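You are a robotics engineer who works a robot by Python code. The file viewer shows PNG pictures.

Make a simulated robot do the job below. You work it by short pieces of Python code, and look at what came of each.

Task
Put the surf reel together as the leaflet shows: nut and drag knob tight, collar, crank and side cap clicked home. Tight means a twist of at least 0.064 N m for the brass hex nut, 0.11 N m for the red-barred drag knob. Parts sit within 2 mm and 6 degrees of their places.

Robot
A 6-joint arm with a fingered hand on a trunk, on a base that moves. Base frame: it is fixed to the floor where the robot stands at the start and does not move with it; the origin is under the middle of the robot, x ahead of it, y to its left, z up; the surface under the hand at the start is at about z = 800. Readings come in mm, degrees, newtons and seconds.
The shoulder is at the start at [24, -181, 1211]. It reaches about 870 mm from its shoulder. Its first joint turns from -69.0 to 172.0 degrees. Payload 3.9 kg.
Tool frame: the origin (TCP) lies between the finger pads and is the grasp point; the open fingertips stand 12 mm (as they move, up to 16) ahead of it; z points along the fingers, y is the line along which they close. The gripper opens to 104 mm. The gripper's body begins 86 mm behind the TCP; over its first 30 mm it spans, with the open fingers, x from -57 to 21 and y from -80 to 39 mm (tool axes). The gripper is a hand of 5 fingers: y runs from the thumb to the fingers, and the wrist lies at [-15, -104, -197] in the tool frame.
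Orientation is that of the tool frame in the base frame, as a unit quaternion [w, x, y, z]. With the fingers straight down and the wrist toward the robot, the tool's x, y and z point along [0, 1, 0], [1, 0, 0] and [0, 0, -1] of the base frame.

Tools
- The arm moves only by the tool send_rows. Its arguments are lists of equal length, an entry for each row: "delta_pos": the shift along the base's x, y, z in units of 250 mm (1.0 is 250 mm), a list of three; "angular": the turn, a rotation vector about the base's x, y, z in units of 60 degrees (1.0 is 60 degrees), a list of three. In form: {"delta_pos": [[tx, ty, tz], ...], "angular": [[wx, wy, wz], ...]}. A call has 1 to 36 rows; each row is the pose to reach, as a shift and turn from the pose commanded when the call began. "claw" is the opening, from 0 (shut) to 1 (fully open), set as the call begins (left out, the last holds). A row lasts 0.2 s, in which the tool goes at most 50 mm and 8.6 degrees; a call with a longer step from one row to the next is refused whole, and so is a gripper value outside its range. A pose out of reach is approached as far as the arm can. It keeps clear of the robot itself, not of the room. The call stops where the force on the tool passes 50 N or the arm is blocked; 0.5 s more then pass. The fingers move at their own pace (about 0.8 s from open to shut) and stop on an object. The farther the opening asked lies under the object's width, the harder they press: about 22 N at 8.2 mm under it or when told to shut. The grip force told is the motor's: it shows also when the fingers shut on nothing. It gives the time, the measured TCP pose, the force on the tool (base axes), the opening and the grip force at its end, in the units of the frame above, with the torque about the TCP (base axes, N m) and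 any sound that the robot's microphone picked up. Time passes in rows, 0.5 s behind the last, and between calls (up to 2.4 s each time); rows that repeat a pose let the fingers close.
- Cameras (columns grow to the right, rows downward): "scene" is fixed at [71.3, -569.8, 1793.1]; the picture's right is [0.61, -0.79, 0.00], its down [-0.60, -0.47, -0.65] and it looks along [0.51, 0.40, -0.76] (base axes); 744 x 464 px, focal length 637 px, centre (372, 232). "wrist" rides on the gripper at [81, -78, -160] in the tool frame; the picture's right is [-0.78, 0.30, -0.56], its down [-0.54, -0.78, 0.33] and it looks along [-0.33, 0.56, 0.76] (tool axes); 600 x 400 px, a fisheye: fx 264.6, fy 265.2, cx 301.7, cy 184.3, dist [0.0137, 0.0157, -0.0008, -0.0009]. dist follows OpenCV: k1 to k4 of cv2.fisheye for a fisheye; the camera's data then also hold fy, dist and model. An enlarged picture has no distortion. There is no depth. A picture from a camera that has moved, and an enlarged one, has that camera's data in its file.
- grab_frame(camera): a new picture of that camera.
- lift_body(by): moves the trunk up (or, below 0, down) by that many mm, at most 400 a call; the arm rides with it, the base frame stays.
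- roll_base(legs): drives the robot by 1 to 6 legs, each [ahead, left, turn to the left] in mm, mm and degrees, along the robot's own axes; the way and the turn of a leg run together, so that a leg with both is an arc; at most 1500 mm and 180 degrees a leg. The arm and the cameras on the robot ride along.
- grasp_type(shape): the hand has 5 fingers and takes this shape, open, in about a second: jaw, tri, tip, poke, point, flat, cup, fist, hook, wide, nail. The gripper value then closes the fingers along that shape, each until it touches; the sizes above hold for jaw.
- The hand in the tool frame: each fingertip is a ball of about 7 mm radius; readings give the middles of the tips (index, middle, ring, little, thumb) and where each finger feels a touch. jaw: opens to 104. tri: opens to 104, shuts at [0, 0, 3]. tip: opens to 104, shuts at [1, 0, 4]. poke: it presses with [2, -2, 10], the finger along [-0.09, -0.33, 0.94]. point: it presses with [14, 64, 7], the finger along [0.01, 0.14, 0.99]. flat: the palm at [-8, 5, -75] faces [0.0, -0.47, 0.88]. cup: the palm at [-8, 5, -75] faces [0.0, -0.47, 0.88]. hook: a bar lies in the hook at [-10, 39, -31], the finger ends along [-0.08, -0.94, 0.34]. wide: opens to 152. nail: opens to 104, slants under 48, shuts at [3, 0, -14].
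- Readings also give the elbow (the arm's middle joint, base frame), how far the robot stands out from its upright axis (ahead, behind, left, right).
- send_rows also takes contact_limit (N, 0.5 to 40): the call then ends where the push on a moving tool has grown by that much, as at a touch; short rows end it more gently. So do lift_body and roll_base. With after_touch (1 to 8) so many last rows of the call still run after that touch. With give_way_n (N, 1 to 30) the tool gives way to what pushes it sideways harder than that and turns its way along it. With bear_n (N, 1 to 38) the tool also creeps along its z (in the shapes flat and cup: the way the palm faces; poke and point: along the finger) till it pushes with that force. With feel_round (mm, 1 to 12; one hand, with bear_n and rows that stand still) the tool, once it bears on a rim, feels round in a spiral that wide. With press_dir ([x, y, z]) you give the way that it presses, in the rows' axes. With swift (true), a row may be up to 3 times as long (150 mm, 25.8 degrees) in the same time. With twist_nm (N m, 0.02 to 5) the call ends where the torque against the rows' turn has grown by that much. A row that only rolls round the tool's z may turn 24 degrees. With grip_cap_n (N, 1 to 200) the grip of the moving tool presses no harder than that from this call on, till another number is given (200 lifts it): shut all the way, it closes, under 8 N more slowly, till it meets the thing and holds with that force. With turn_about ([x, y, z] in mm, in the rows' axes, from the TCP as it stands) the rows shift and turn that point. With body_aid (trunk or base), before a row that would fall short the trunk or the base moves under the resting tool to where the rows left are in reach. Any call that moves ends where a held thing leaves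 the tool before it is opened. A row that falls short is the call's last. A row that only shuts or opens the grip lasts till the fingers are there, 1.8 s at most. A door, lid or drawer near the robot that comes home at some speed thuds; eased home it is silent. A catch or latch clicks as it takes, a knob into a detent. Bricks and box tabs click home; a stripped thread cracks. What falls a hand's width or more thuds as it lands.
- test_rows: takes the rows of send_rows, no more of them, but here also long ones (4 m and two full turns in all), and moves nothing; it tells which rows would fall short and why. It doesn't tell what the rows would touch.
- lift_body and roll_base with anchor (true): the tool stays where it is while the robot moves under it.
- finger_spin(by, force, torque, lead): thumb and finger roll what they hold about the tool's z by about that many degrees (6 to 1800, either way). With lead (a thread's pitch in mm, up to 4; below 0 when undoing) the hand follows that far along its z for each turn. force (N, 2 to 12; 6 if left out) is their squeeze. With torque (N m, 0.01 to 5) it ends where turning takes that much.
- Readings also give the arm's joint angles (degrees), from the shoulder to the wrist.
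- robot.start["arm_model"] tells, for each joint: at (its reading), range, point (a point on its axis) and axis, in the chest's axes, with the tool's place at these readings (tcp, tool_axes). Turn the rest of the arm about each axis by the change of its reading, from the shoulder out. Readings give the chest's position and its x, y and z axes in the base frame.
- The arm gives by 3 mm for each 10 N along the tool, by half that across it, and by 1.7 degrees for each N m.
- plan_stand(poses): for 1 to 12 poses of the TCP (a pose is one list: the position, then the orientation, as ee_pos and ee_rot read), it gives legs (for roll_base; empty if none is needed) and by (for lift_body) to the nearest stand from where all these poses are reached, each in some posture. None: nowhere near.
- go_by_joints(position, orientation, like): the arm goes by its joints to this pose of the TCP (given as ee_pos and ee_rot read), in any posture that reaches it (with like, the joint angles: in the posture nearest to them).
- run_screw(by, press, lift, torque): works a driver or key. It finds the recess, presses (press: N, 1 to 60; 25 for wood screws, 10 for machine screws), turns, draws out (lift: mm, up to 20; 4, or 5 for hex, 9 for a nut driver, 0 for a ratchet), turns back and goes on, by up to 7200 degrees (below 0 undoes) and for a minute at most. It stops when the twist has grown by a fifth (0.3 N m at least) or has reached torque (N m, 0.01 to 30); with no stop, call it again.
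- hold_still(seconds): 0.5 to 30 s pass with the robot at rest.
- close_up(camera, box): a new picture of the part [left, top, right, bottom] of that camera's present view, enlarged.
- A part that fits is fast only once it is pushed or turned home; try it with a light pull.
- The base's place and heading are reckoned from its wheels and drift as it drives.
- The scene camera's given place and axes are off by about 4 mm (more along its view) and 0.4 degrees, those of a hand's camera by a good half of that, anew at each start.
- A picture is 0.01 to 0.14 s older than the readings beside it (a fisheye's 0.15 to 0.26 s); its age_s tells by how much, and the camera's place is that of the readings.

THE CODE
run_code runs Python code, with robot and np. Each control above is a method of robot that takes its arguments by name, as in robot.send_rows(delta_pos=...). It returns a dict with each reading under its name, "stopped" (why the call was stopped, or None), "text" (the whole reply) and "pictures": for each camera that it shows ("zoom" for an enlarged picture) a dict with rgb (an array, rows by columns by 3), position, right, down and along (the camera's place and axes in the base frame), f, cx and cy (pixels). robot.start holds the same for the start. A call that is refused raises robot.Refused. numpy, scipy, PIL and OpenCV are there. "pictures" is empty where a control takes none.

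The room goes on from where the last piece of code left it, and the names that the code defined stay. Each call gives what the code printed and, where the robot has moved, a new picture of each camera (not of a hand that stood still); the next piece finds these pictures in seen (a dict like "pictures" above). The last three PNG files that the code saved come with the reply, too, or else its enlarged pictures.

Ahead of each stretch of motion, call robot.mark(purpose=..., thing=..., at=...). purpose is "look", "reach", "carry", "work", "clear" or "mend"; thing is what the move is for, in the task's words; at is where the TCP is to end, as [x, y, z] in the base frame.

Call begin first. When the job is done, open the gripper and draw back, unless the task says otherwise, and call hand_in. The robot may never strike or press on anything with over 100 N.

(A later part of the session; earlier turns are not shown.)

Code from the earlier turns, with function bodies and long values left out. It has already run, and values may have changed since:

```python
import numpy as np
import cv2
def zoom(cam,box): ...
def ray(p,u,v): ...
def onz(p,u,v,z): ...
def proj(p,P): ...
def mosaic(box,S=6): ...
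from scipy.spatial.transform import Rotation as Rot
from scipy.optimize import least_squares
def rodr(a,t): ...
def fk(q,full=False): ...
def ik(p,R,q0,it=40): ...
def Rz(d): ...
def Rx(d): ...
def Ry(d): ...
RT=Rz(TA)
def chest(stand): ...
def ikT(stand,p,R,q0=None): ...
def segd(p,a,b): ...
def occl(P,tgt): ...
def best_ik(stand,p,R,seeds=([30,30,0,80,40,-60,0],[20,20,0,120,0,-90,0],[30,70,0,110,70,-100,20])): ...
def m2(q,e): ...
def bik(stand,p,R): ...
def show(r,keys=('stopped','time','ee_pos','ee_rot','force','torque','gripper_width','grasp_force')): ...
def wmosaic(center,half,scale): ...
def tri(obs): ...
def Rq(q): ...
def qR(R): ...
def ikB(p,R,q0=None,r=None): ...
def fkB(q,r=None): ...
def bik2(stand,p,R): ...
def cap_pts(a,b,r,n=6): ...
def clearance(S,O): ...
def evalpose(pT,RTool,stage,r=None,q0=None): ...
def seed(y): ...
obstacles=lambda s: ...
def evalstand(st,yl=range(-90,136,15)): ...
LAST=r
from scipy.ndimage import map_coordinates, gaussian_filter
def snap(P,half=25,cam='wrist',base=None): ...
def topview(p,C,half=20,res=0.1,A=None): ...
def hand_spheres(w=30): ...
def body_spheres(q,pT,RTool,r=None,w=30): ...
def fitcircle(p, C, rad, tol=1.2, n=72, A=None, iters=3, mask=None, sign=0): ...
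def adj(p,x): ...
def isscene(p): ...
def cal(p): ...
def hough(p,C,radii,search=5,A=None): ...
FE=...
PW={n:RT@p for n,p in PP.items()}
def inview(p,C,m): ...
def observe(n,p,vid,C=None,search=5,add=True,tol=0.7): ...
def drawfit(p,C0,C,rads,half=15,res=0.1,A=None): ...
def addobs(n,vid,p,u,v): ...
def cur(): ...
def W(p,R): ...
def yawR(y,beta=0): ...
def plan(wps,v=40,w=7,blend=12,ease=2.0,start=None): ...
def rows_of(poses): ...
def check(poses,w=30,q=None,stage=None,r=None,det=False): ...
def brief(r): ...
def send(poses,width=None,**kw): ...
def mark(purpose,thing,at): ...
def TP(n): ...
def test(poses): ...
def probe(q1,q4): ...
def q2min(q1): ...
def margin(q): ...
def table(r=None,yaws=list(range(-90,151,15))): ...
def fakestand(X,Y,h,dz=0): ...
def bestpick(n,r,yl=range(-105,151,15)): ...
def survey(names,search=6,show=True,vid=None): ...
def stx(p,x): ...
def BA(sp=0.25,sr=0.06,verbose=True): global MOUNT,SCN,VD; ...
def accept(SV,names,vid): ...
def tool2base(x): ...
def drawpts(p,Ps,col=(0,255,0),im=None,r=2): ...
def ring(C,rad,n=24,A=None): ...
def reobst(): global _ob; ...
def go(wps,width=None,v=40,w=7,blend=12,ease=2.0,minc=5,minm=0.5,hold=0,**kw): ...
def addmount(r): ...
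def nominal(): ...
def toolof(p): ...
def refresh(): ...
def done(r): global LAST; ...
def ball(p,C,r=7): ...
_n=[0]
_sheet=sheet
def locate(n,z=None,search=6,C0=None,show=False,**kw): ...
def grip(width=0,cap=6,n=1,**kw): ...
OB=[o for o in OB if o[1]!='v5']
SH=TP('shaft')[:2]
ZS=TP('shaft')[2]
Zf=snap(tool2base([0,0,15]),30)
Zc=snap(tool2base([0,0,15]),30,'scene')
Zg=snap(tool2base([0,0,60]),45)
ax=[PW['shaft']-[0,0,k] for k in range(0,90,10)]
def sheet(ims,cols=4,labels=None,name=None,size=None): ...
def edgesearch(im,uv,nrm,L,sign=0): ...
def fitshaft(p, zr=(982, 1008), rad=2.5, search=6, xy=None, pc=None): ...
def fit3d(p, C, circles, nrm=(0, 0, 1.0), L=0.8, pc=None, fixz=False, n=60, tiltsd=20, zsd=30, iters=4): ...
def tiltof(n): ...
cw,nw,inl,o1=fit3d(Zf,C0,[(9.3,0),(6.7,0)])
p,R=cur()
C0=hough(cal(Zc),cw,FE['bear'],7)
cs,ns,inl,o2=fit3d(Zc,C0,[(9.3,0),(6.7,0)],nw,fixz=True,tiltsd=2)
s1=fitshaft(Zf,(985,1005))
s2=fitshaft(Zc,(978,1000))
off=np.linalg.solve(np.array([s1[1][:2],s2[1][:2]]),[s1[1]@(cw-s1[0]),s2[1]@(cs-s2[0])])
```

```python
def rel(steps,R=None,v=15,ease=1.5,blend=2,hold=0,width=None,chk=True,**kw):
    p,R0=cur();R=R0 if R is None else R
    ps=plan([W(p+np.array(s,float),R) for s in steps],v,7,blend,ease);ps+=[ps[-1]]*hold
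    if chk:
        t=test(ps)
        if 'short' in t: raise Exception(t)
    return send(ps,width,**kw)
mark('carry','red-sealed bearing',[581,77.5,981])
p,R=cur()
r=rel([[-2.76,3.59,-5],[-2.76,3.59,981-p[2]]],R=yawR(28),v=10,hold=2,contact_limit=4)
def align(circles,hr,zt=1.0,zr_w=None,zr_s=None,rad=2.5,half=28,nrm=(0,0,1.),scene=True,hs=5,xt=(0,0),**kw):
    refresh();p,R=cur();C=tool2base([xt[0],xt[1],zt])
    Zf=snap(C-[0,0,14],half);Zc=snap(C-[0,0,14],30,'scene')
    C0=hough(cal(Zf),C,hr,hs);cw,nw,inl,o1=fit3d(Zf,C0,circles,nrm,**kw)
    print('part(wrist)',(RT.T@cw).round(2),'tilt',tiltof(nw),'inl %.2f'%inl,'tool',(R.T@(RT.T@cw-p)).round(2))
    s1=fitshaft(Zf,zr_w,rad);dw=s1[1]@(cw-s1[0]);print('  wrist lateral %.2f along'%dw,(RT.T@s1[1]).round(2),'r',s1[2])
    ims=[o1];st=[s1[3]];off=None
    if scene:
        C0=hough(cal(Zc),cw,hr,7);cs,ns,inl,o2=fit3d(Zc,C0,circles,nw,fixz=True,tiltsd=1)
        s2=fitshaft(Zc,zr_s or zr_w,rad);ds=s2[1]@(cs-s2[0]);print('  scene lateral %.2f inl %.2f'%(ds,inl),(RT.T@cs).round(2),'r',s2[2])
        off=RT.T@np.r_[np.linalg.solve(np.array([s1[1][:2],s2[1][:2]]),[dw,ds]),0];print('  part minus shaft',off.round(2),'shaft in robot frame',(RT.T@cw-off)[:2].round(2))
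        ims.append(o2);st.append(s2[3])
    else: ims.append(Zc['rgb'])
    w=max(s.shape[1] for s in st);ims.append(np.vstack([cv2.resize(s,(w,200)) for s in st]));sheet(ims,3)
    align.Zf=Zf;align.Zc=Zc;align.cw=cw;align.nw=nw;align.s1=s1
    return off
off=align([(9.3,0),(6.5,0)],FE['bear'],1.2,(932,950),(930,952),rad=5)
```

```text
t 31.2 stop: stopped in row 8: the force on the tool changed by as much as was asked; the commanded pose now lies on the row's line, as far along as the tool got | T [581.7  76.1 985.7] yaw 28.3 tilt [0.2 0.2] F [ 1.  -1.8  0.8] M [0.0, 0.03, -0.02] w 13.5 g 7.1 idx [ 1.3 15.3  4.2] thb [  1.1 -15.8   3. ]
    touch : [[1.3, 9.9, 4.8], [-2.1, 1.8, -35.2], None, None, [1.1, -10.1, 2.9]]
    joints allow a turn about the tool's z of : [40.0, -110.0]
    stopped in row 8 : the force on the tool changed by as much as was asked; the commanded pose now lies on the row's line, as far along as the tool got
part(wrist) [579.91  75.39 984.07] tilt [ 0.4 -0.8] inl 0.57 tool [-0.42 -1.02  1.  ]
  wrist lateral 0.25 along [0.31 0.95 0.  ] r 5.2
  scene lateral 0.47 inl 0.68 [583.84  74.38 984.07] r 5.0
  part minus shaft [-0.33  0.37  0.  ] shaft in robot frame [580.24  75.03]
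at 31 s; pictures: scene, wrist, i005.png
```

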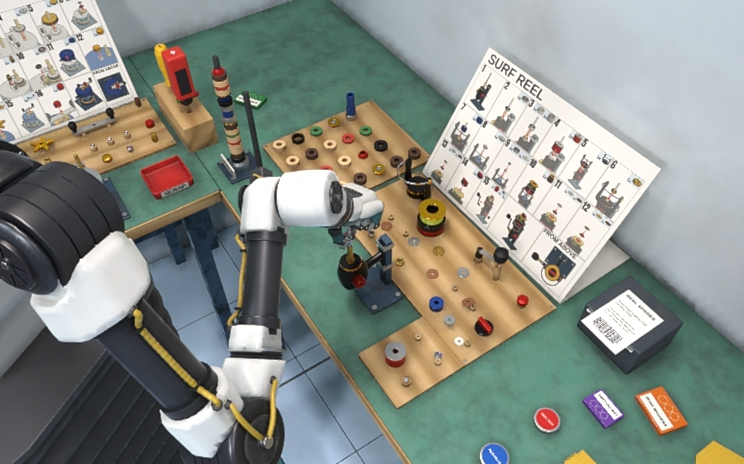

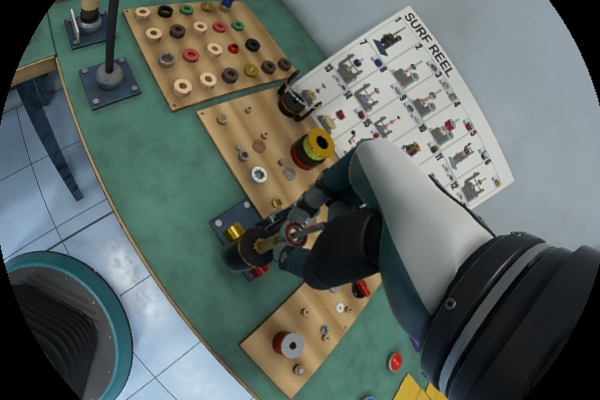

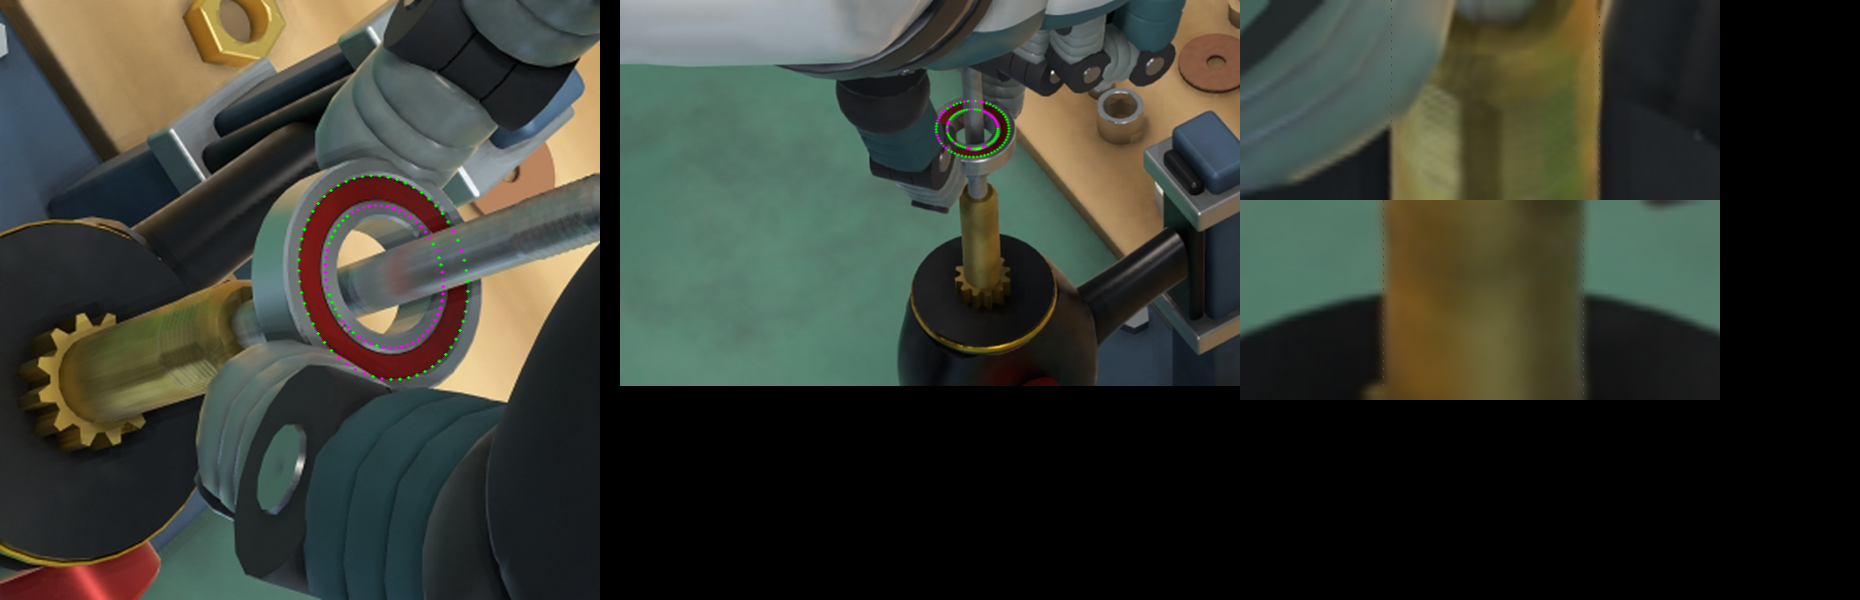

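```python
mark('carry','red-sealed bearing',[581,76,962])
p,R=cur()
r=rel([[0.33,-0.37,-3],[0.33,-0.37,962-p[2]]],R=yawR(28)@Ry(3),v=6,hold=1,contact_limit=5)
Zf=snap(tool2base([0,0,10]),35);Zc=snap(tool2base([0,0,10]),30,'scene');sheet([Zf['rgb'],Zc['rgb']],2)
```

```text
t 33.1 stop: None | T [581.5  76.2 962. ] yaw 27.7 tilt [-1.4  2.1] F [-0.9 -1.1 -0.1] M [0.06, -0.03, 0.02] w 15.2 g 5.7 idx [-0.5 15.3  4.2] thb [  0.5 -16.4   2.5]
    touch : [[0.9, 9.5, 4.0], [-2.2, -0.2, -39.3], None, None, [-0.4, -9.8, 3.4]]
    joints allow a turn about the tool's z of : [40.0, -110.0]
at 33 s; pictures: scene, wrist, i006.png
```

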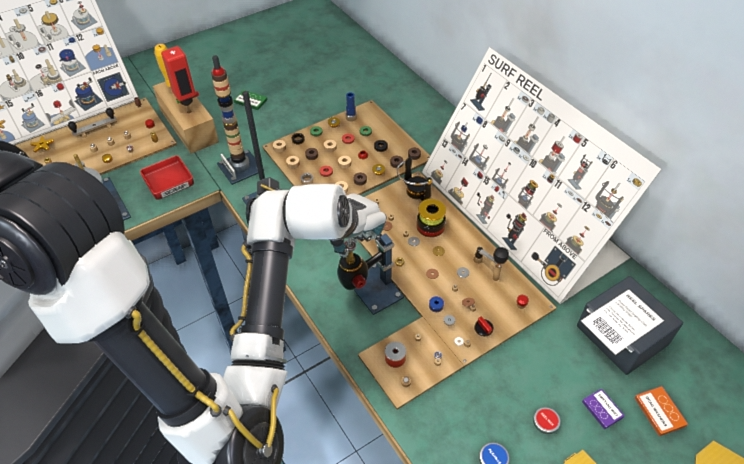

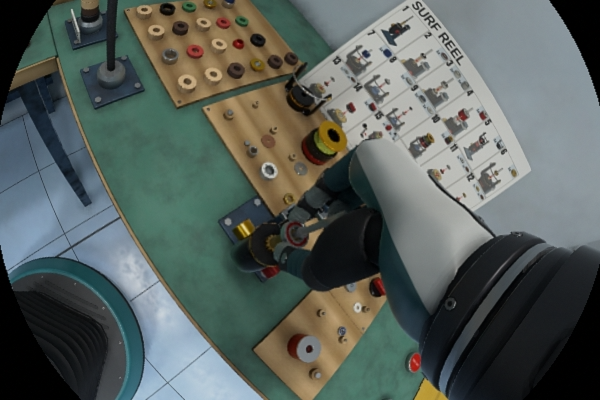

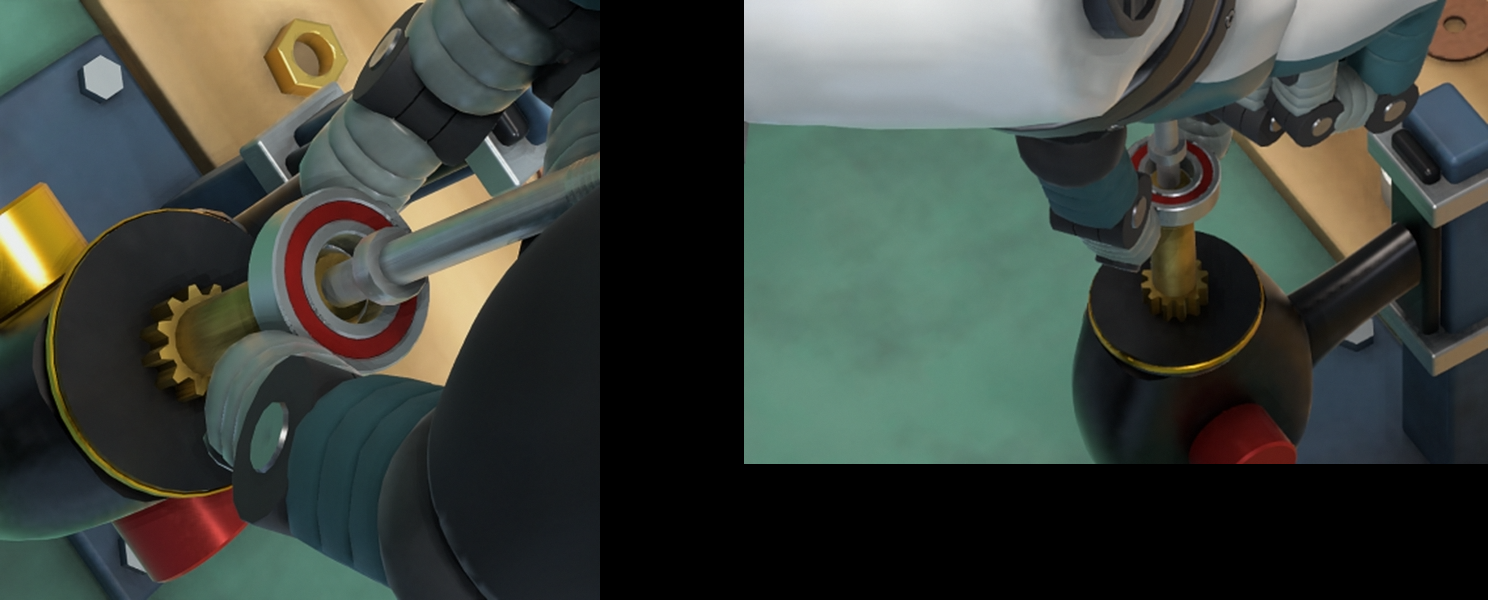

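```python
r=rel([[0,0,-5]],v=6,ease=1,contact_limit=5)
p,R=cur()
mark('clear','red-sealed bearing',[600,95,1045])
sd=-1.5*R[:,0]*[1,1,0]
ps=[(p,R),(p+sd,R)]+plan([W(p+sd+[0,0,75],R),W([605,100,1045],yawR(20))],start=(p+sd,R),v=30,blend=5)+[]
ps+=[ps[-1]]
print(check(ps),test(ps))
r=send(ps,width=34)
```

```text
t 34.0 stop: None | T [580.9  76.7 958.3] yaw 27.7 tilt [-1.3  2.3] F [ 0.2 -1.4  0.3] M [0.01, -0.01, 0.01] w 15.2 g 5.7 idx [-0.5 15.3  4.2] thb [  0.6 -16.3   2.9]
    touch : [[0.4, 9.7, 4.3], [-1.9, 1.2, -39.5], None, None, [-0.3, -9.3, 2.4]]
    joints allow a turn about the tool's z of : [40.0, -110.0]
check: rows 9 margin 8 clearance -5 ('shaft', 18) step 13 q [   5.   18.    0.  131.    7. -100.   22.]
(np.float64(7.741700563295211), np.float64(-4.501411902392739), np.float64(12.635414608274413)) every row is in reach
t 36.8 stop: None | T [ 606.3   98.9 1044.2] yaw 20.1 tilt [-0.1  0. ] F [ 0.3 -0.3 -0.4] M [-0.02, 0.02, -0.02] w 35.1 g 0.1 idx [ 0.5 23.7  4.2] thb [  0.8 -24.8   3.5]
    joints allow a turn about the tool's z of : [70.0, -110.0]
at 37 s; pictures: scene, wrist
```

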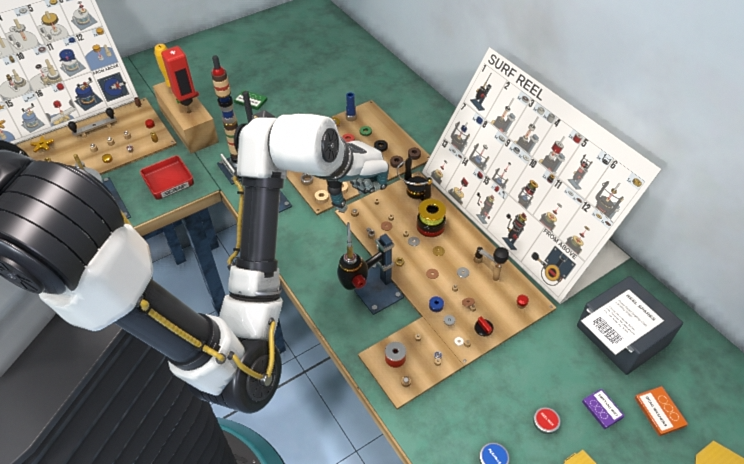

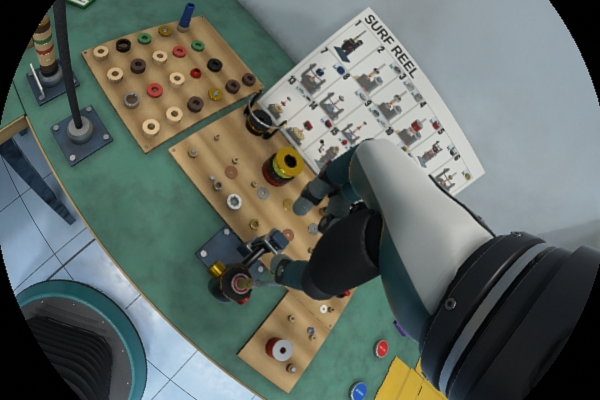

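```python
refresh()
Zf=snap(PW['shaft']-[0,0,80],35);Zc=snap(PW['shaft']-[0,0,70],30,'scene');sheet([Zf['rgb'],Zc['rgb']],2)
for y in (-45,-30,-15,0):
    print(y,[(round(x[0]),round(x[1]),x[3][1:]) for x in (evalpose(TP('sleeve')+[0,0,-8],yawR(y)@Ry(g),3,q0=seed(y)) for g in (0,6))])
```

```text
-45 [(7, 33, ('post', 11)), (6, 26, ('post', 11))]
-30 [(7, 37, ('post', 11)), (7, 29, ('post', 11))]
-15 [(7, 38, ('post', 9)), (8, 27, ('post', 9))]
0 [(9, 30, ('post', 8)), (11, 10, ('shaft', 50))]
at 37 s; pictures: i007.png
```

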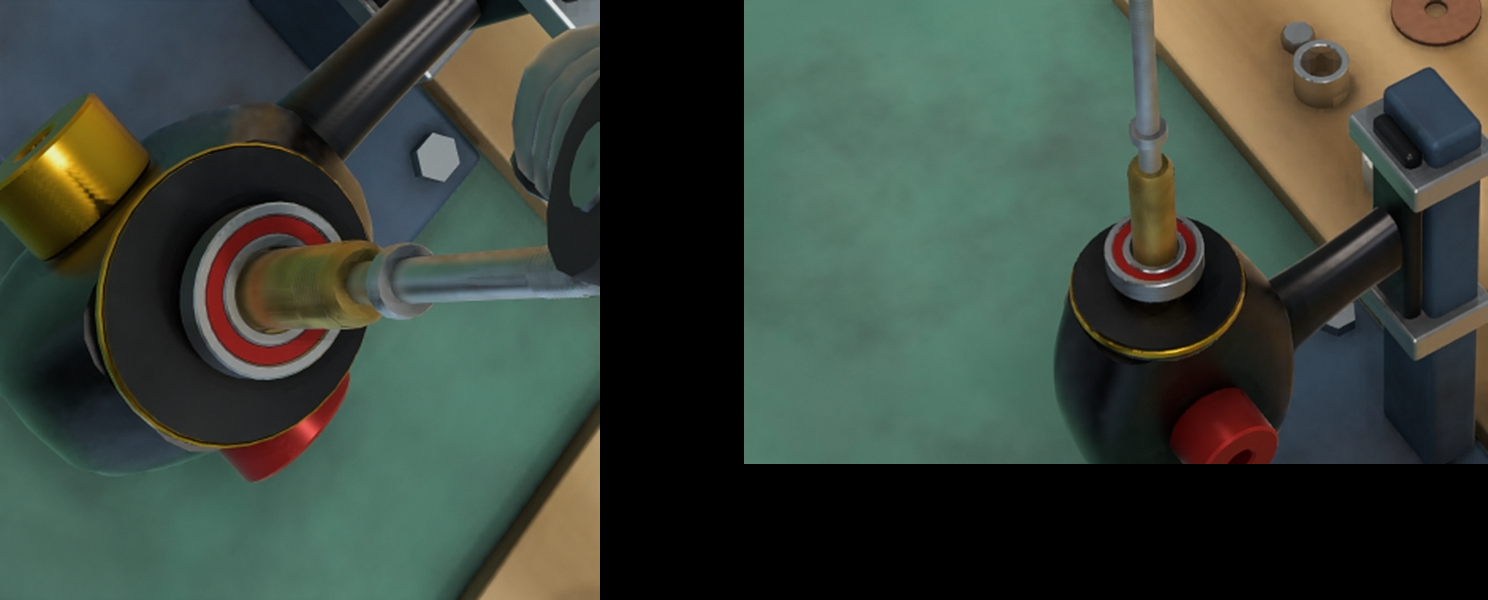

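```python
def zscene(circles,z0,hr=None,dz=6,Zc=None):
    # height of a ring on the reel's axis, from the scene camera
    C=np.r_[PW['shaft'][:2],z0];Zc=Zc or snap(C,30,'scene');pc=cal(Zc)
    C0=hough(pc,C,hr or [c[0] for c in circles],dz);c,n,inl,o=fit3d(Zc,C0,circles,fixz=True,tiltsd=5)
    d=c-pc['position'];t=((C-pc['position'])[:2]@d[:2])/(d[:2]@d[:2]);P=pc['position']+t*d
    print('height %.2f'%P[2],'lateral',(RT.T@(P-C))[:2].round(2),'tilt',tiltof(n),'inl %.2f'%inl);return P[2],o
z,o=zscene([(9.3,0),(6.6,0)],931)
z2,o2=zscene([(19,0)],920)
STAGE=3
s=TP('sleeve');R=yawR(-14)
mark('reach','steel sleeve',s)
r=done(robot.grasp_type(shape='nail'));print(r['fingertips'])
r=go([W([690,165,1030],yawR(5)),W(s+[0,0,110],R),W(s+[0,0,18],R)],width=25,ease=3,hold=1)
print(r['fingertips'])
```

```text
height 931.04 lateral [-0.35  0.19] tilt [-2.1 -1.3] inl 0.72
height 918.25 lateral [-0.14  0.08] tilt [-0.7 -1.4] inl 0.90
t 37.7 stop: None | T [ 606.5   99.  1043.3] yaw 20.1 tilt [-0.1  0. ] F [-0.7  0.2 -0.3] M [0.0, -0.01, 0.02] w 96.9 g 0.1 idx [ 0.1 58.3  1.8] thb [  0.  -58.6   1.7]
[[0.1, 58.3, 1.8], [-8.6, -4.3, -47.0], [-25.0, -8.0, -55.3], [-36.1, -7.9, -62.0], [0.0, -58.6, 1.7]]
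check: rows 12 margin 7 clearance 37 ('post', 9) step 10 q [ 19.  -2.   0.  69. -32. -65.  57.]
t 40.9 stop: None | T [693.1 180.7 838.4] yaw -13.8 tilt [ 0.2 -0.2] F [0.8 0.5 0.1] M [0.0, 0.02, -0.01] w 23.9 g 0.0 idx [  2.4  19.8 -13.6] thb [  1.6 -19.8 -15.4]
    joints allow a turn about the tool's z of : [70.0, -130.0]
[[2.4, 19.8, -13.6], [-8.6, -4.3, -47.0], [-24.4, -6.6, -55.3], [-36.1, -7.9, -62.0], [1.6, -19.8, -15.4]]
at 41 s; pictures: scene, wrist, 193_zoom.png, 195_zoom.png
```

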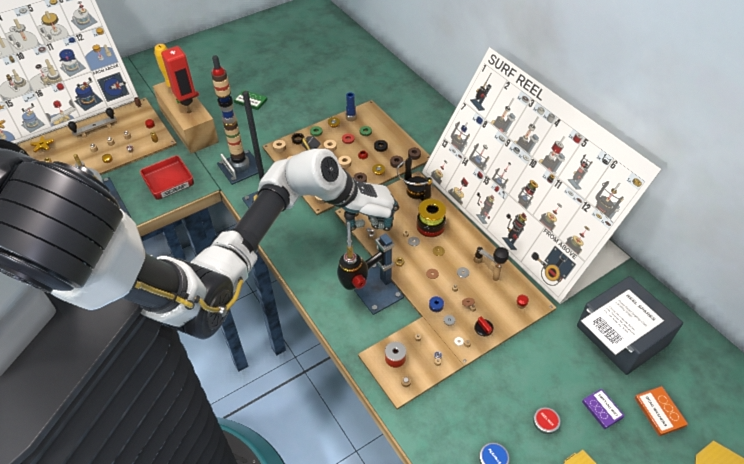

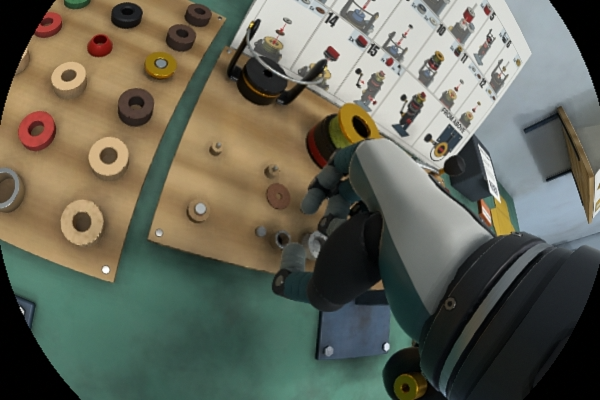

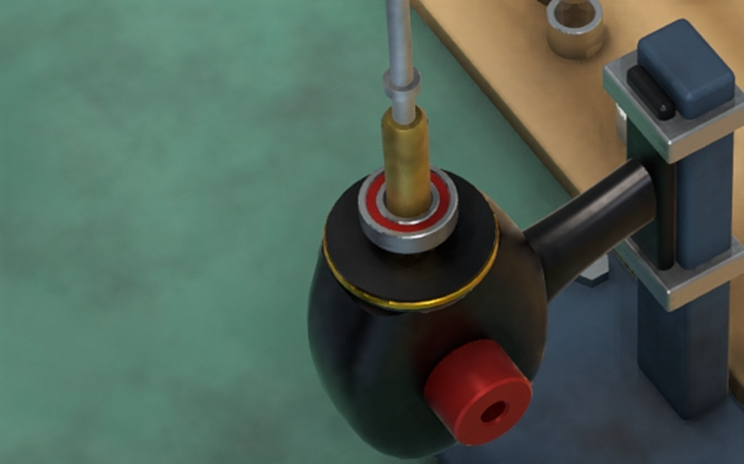

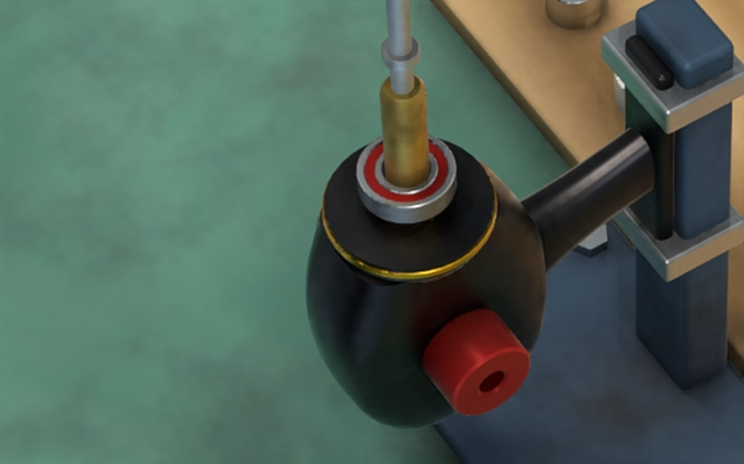

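```python
c=locate('sleeve',816.8);c1=locate('w1',808);c3=locate('clutch',816.6,search=5)
p,R=cur();print(p)
tp=np.array([tool2base(t) for t in LAST['fingertips']])
Zf=snap(tool2base([0,0,-5]),42);Zc=snap(tool2base([0,0,-5]),35,'scene')
sheet([drawpts(Zf,np.vstack([ball(Zf,tp[0]),ball(Zf,tp[4])]),r=1),drawpts(Zc,np.vstack([ball(Zc,tp[0]),ball(Zc,tp[4])]),r=1)],2)
```

```text
sleeve at [691.01 181.66 816.8 ] shift [-2.99  1.65  0.  ] r 5.28 inl 1.00
w1 at [730.13 186.9  808.  ] shift [-2.91  1.66  0.  ] r 11.99 inl 0.83
clutch at [694.93 144.87 816.6 ] shift [-2.96  1.42  0.  ] r 7.69 inl 0.79
[692.554951   181.90002769 836.91169457]
at 41 s; pictures: i008.png
```

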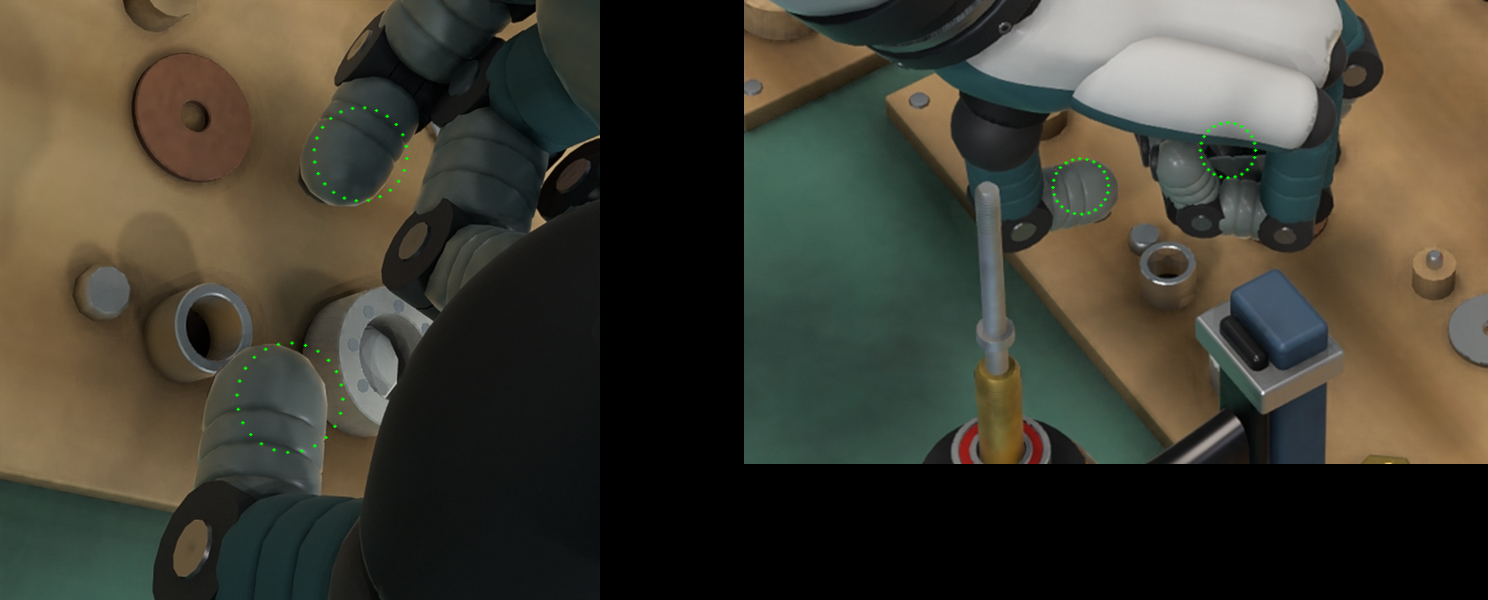

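```python
sh=RT@np.array([2.95,-1.55,0.5]);pw=cal(Zf);pw['position']=pw['position']+sh
X,e=tri([(pw,266,402),(cal(Zc),1087-744,193)]);p,R=cur()
print(e,'thumb ball in tool',(R.T@(RT.T@(X-sh)-p)).round(1),'reported',LAST['fingertips'][4])
X,e=tri([(pw,214,326),(cal(Zc),1168-744,262)]);print('sleeve',RT.T@X,e)
for uv,y in (((266,402),None),((347,161),None)):
    o,d=ray(cal(Zf),*uv);o=R.T@(RT.T@o-p);d=R.T@RT.T@d
    print([ (o+d*(z-o[2])/d[2]).round(1) for z in (-15,-13,-11)])
```

```text
[0.42, 0.42] thumb ball in tool [  2.8 -21.  -11.6] reported [1.6, -19.8, -15.4]
sleeve [694.23750039 180.24073254 817.36957257] [0.07, 0.07]
[array([  4.5, -21.9, -15. ]), array([  3.5, -21.1, -13. ]), array([  2.4, -20.3, -11. ])]
[array([  4.9,  16.5, -15. ]), array([  3.9,  17.8, -13. ]), array([  2.8,  19.1, -11. ])]
at 41 s; pictures: none, as the robot has not moved
```

```python
NO=np.array([2.7,-0.8,0])
def still(n=2,**kw): return done(robot.send_rows(delta_pos=[[0,0,0]]*n,angular=[[0,0,0]]*n,**kw))
R=yawR(-14);T=np.r_[(c-R@NO)[:2],807.5]
mark('reach','steel sleeve',T-[0,0,4])
r=go([W(T+[0,0,15],R),W(T,R)],v=12,blend=4,ease=1.5)
r=still(4,bear_n=3)
Zf=snap(tool2base([0,0,-8]),35);sheet([Zf['rgb']])
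```

```text
check: rows 4 margin 7 clearance 35 ('post', 9) step 2 q [ 18.  -2.   0.  64. -34. -60.  60.]
t 41.9 stop: None | T [693.4 176.2 808.1] yaw -13.8 tilt [ 0.2 -0.2] F [-0.5  0.2 -0.6] M [-0.02, 0.01, -0.01] w 23.9 g 0.0 idx [  2.4  19.8 -13.6] thb [  1.6 -19.8 -15.4]
    joints allow a turn about the tool's z of : [60.0, -120.0]
t 43.2 stop: None | T [692.2 176.6 801.6] yaw -13.8 tilt [ 0.2 -0.2] F [-1.2 -0.8 -0.1] M [0.0, 0.01, 0.0] w 23.9 g 0.0 idx [  2.4  19.8 -13.6] thb [  1.6 -19.8 -15.4]
    mean force : [0.16, -0.05, -0.03]
    joints allow a turn about the tool's z of : [60.0, -120.0]
at 43 s; pictures: scene, wrist, i009.png
```

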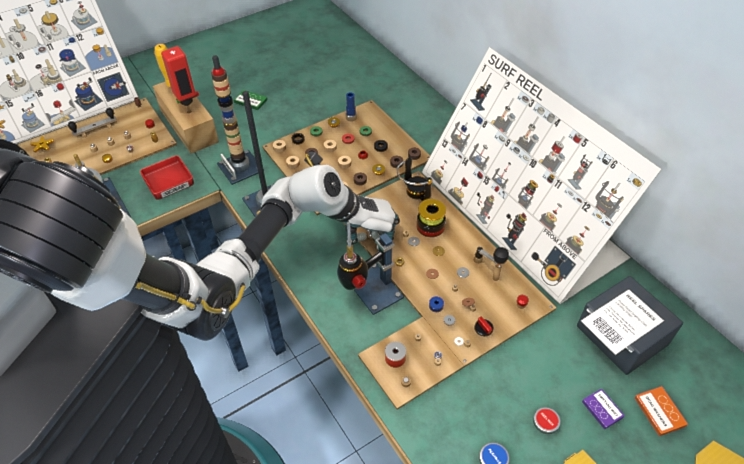

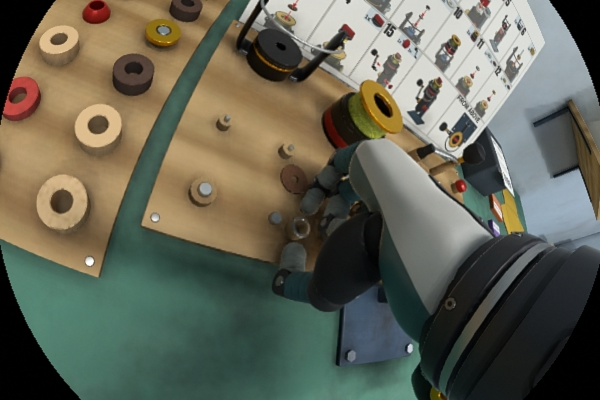

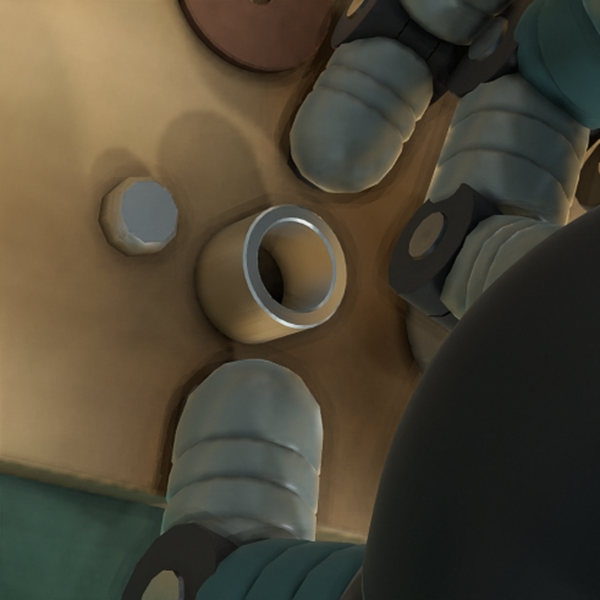

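```python
def intool(circles,hr,xyz,half=22,hs=5,**kw):
    refresh();p,R=cur();C=tool2base(xyz);Z=snap(C,half)
    C0=hough(cal(Z),C,hr,hs);c,n,inl,o=fit3d(Z,C0,circles,**kw);t=R.T@(RT.T@c-p)
    print('tool',t.round(2),'table',(RT.T@c).round(2),'tilt',tiltof(n),'inl %.2f'%inl);intool.im=o;intool.n=n;intool.c=RT.T@c;intool.Z=Z
    return t
c=locate('sleeve',816.8);p,R=cur();print(p,R.T@(c-p))
t=intool([(5.3,0),(6.6,0)],FE['sleeve'],R.T@(c-p),tiltsd=0.5);sheet([intool.im,locate.im])
```

```text
sleeve at [692.51 182.25 816.8 ] shift [-1.48  2.24  0.  ] r 5.43 inl 0.67
[692.61747851 176.6115043  802.43435375] [  5.43720256  -1.43851031 -14.37091524]
tool [  9.83  -6.27 -23.29] table [688.87 187.68 825.71] tilt [0.7 0.2] inl 0.66
at 43 s; pictures: i010.png
```

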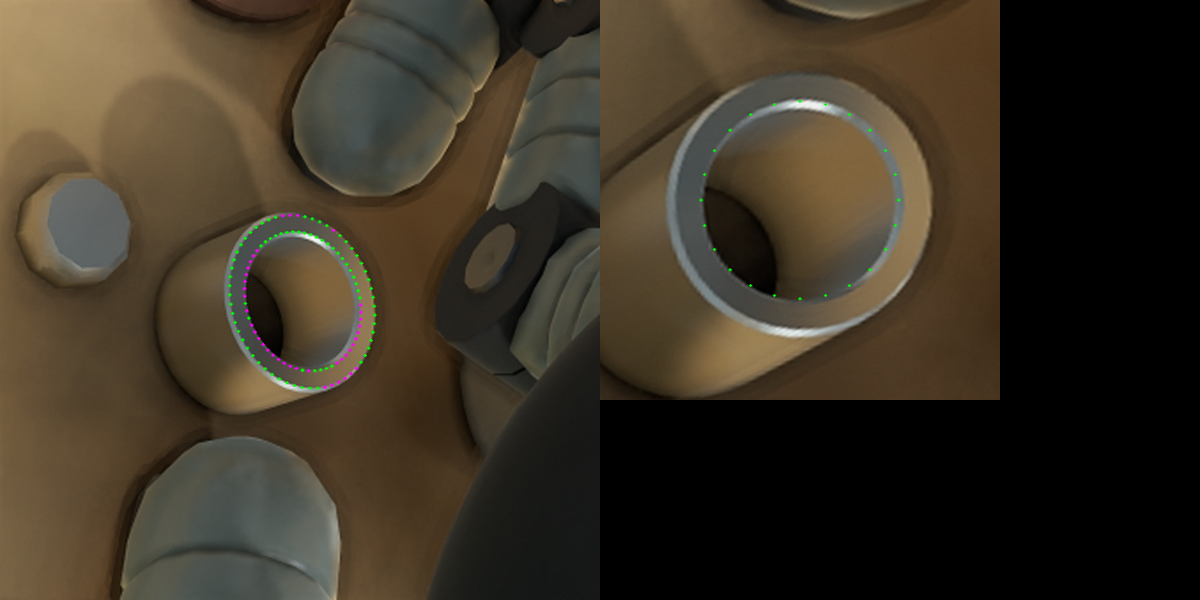

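```python
p,R=cur();d=R@np.array([2.7,-0.6,0]);d[2]=0
rows=[(RT@d/250).tolist()]*4
r=done(robot.send_rows(delta_pos=rows,angular=[[0,0,0]]*4,bear_n=3))
c=locate('sleeve',816.8);p,R=cur();print(p,R.T@(c-p))
```

```text
t 44.1 stop: None | T [693.5 178.9 799.8] yaw -13.8 tilt [ 0.2 -0.2] F [ 0.3 -0.3  2. ] M [0.05, 0.03, -0.02] w 25.2 g 0.1 idx [  2.8  19.5 -13.9] thb [  1.6 -19.8 -15.4]
    mean force : [-0.05, 0.0, 1.97]
    touch : [[6.1, 15.5, -7.1], None, None, None, [1.0, -20.2, -7.0]]
    joints allow a turn about the tool's z of : [60.0, -120.0]
sleeve at [692.9  181.66 816.8 ] shift [-1.1   1.65  0.  ] r 5.58 inl 0.90
[692.75689945 180.13820738 801.34137059] [  1.50180741  -0.21414304 -15.45948548]
at 44 s; pictures: scene, wrist, 223_zoom.png
```

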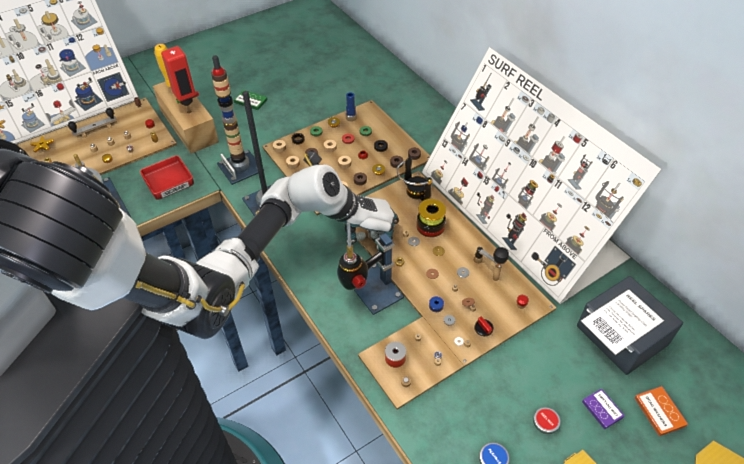

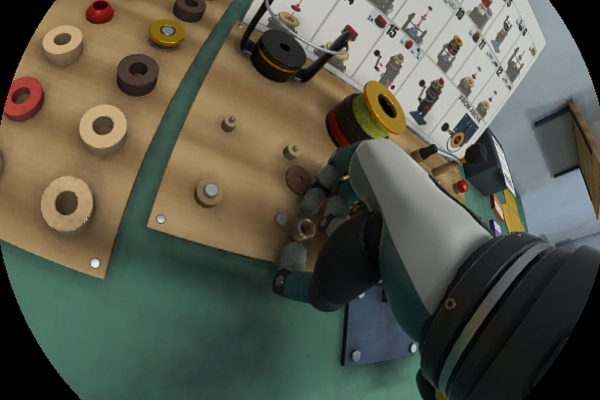

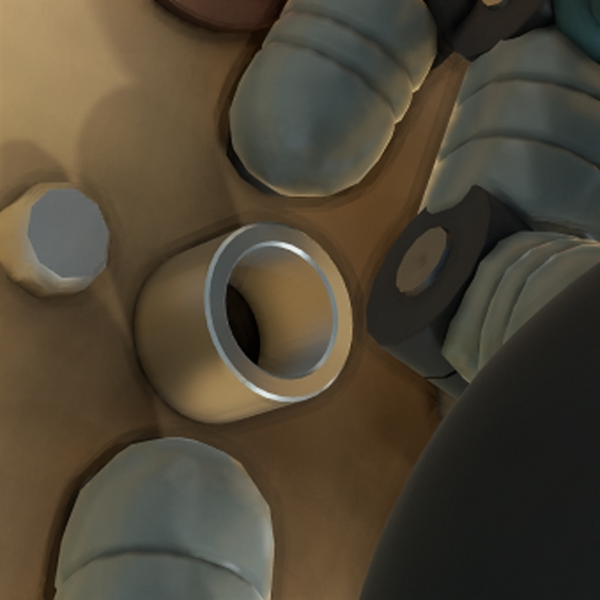

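```python
r=still(5,claw=0,grip_cap_n=5,bear_n=3)
Z1_=snap(tool2base([2,0,-12]),22)
mark('carry','steel sleeve',[581,76,1018])
r=rel([[0,0,24]],v=8,ease=1)
Z2_=snap(tool2base([2,0,-12]),22);Zc=snap(tool2base([0,0,-10]),30,'scene');sheet([Z1_['rgb'],Z2_['rgb'],Zc['rgb']],3)
```

```text
t 45.6 stop: None | T [693.3 178.6 800.2] yaw -13.8 tilt [ 0.2 -0.1] F [0.4 1.  1.6] M [0.0, 0.0, 0.02] w 11.4 g 5.2 idx [  4.    8.1 -14.2] thb [  1.5 -17.2 -14.7]
    mean force : [0.6, -0.86, 3.2]
    touch : [[4.8, 7.3, -10.4], None, None, None, [3.0, -10.6, -15.3]]
    joints allow a turn about the tool's z of : [60.0, -120.0]
t 46.9 stop: None | T [693.5 178.6 823.9] yaw -13.8 tilt [ 0.2 -0.2] F [ 0.   0.  -0.4] M [-0.02, 0.0, -0.04] w 8.4 g 5.3 idx [  3.1   8.1 -12.6] thb [  3.7 -16.  -14.9]
    touch : [[3.8, 4.3, -14.0], None, None, None, [2.0, -9.7, -13.3]]
    joints allow a turn about the tool's z of : [60.0, -130.0]
at 47 s; pictures: scene, wrist, i011.png
```

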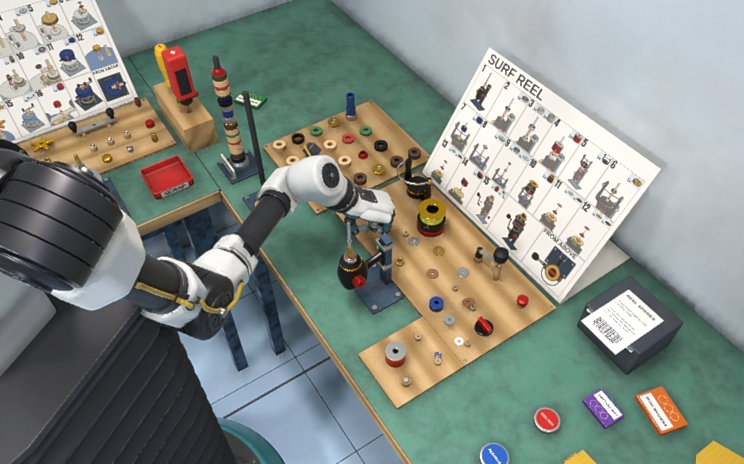

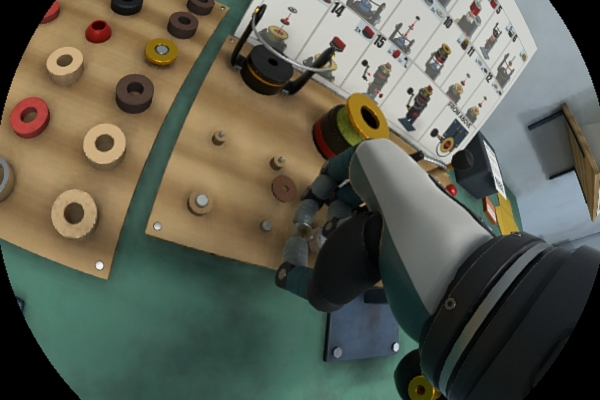

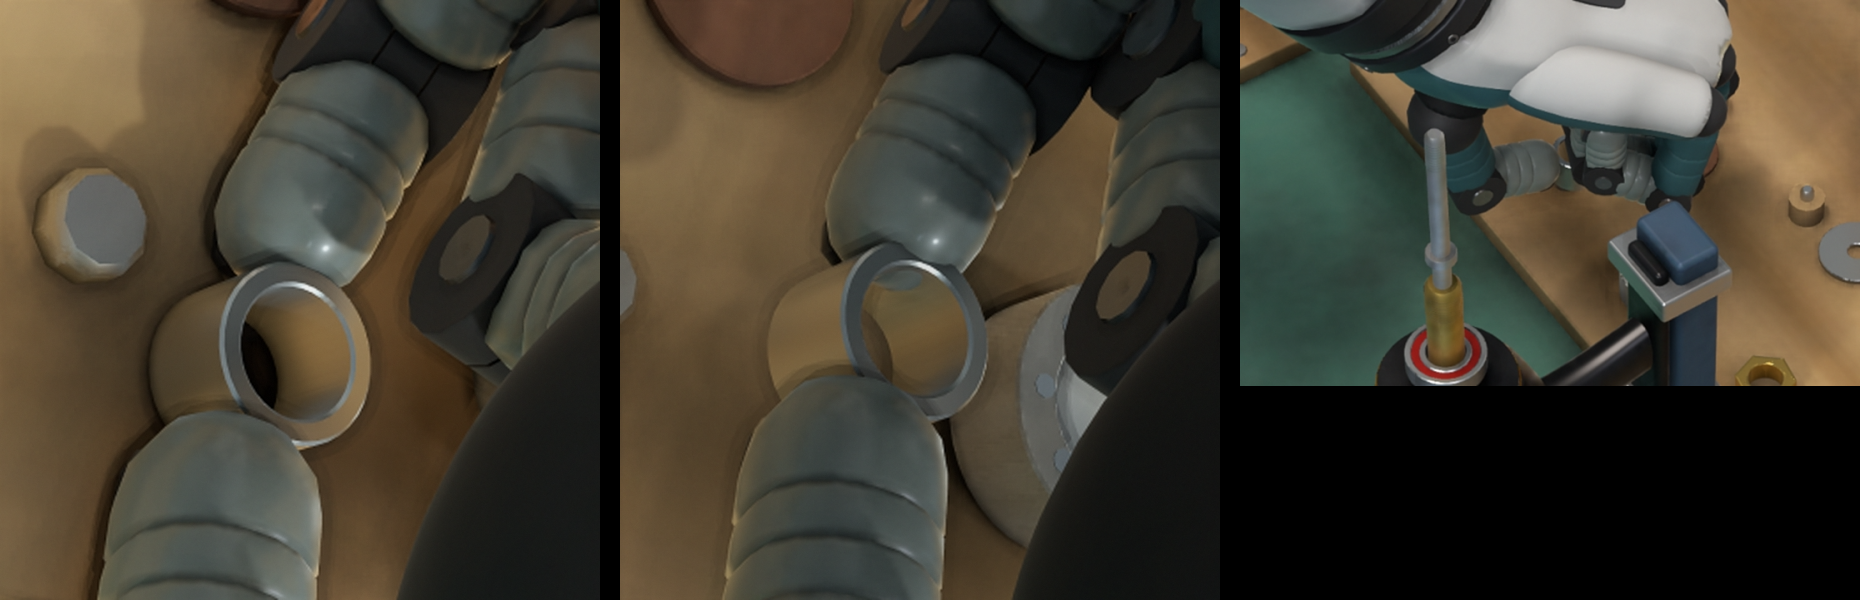

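```python
SHR=np.array([581.0,76.5]);ZT=1019.
t=intool([(5.4,0),(6.9,0)],FE['sleeve'],[2.5,-2.5,-15],tiltsd=10,zsd=0.3)
p,R=cur();R=yawR(28);T=np.r_[SHR-(R@[t[0],t[1],0])[:2],ZT+1]
r=go([W(p+[0,5,90],yawR(-12)),W([665,150,1030],yawR(8)),W(T+[8,8,14],R),W(T,R)],hold=2,ease=3,blend=12,minc=0)
off=align([(5.4,0),(6.9,0)],FE['sleeve'],-15,(985,1002),(980,1000),xt=t[:2],zsd=0.3)
```

```text
tool [  5.43  -6.35 -20.7 ] table [688.14 186.23 844.65] tilt [ 3.6 -2.2] inl 0.73
check: rows 14 margin 7 clearance 25 ('shaft', 24) step 11 q [ -8.  35.   0. 135.  20. -86.  29.]
t 50.6 stop: None | T [ 589.5   74.1 1018. ] yaw 27.9 tilt [-0.2  0.1] F [ 0.1 -0.4  0.8] M [0.03, 0.01, -0.02] w 8.5 g 5.1 idx [  3.1   8.1 -12.6] thb [  3.7 -16.  -14.9]
    mean force : [-0.2, -0.02, -0.15]
    touch : [[2.8, 4.5, -11.7], None, None, None, [1.6, -9.4, -13.4]]
    joints allow a turn about the tool's z of : [80.0, -110.0]
part(wrist) [ 585.23   75.39 1033.71] tilt [1.7 3.4] inl 0.68 tool [  2.21  -3.81 -15.44]
  wrist lateral 0.26 along [0.34 0.94 0.  ] r 2.6
  scene lateral -3.51 inl 0.70 [ 587.79   73.2  1033.71] r 2.5
  part minus shaft [ 3.47 -0.99  0.  ] shaft in robot frame [581.76  76.37]
at 51 s; pictures: scene, wrist, i012.png
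```

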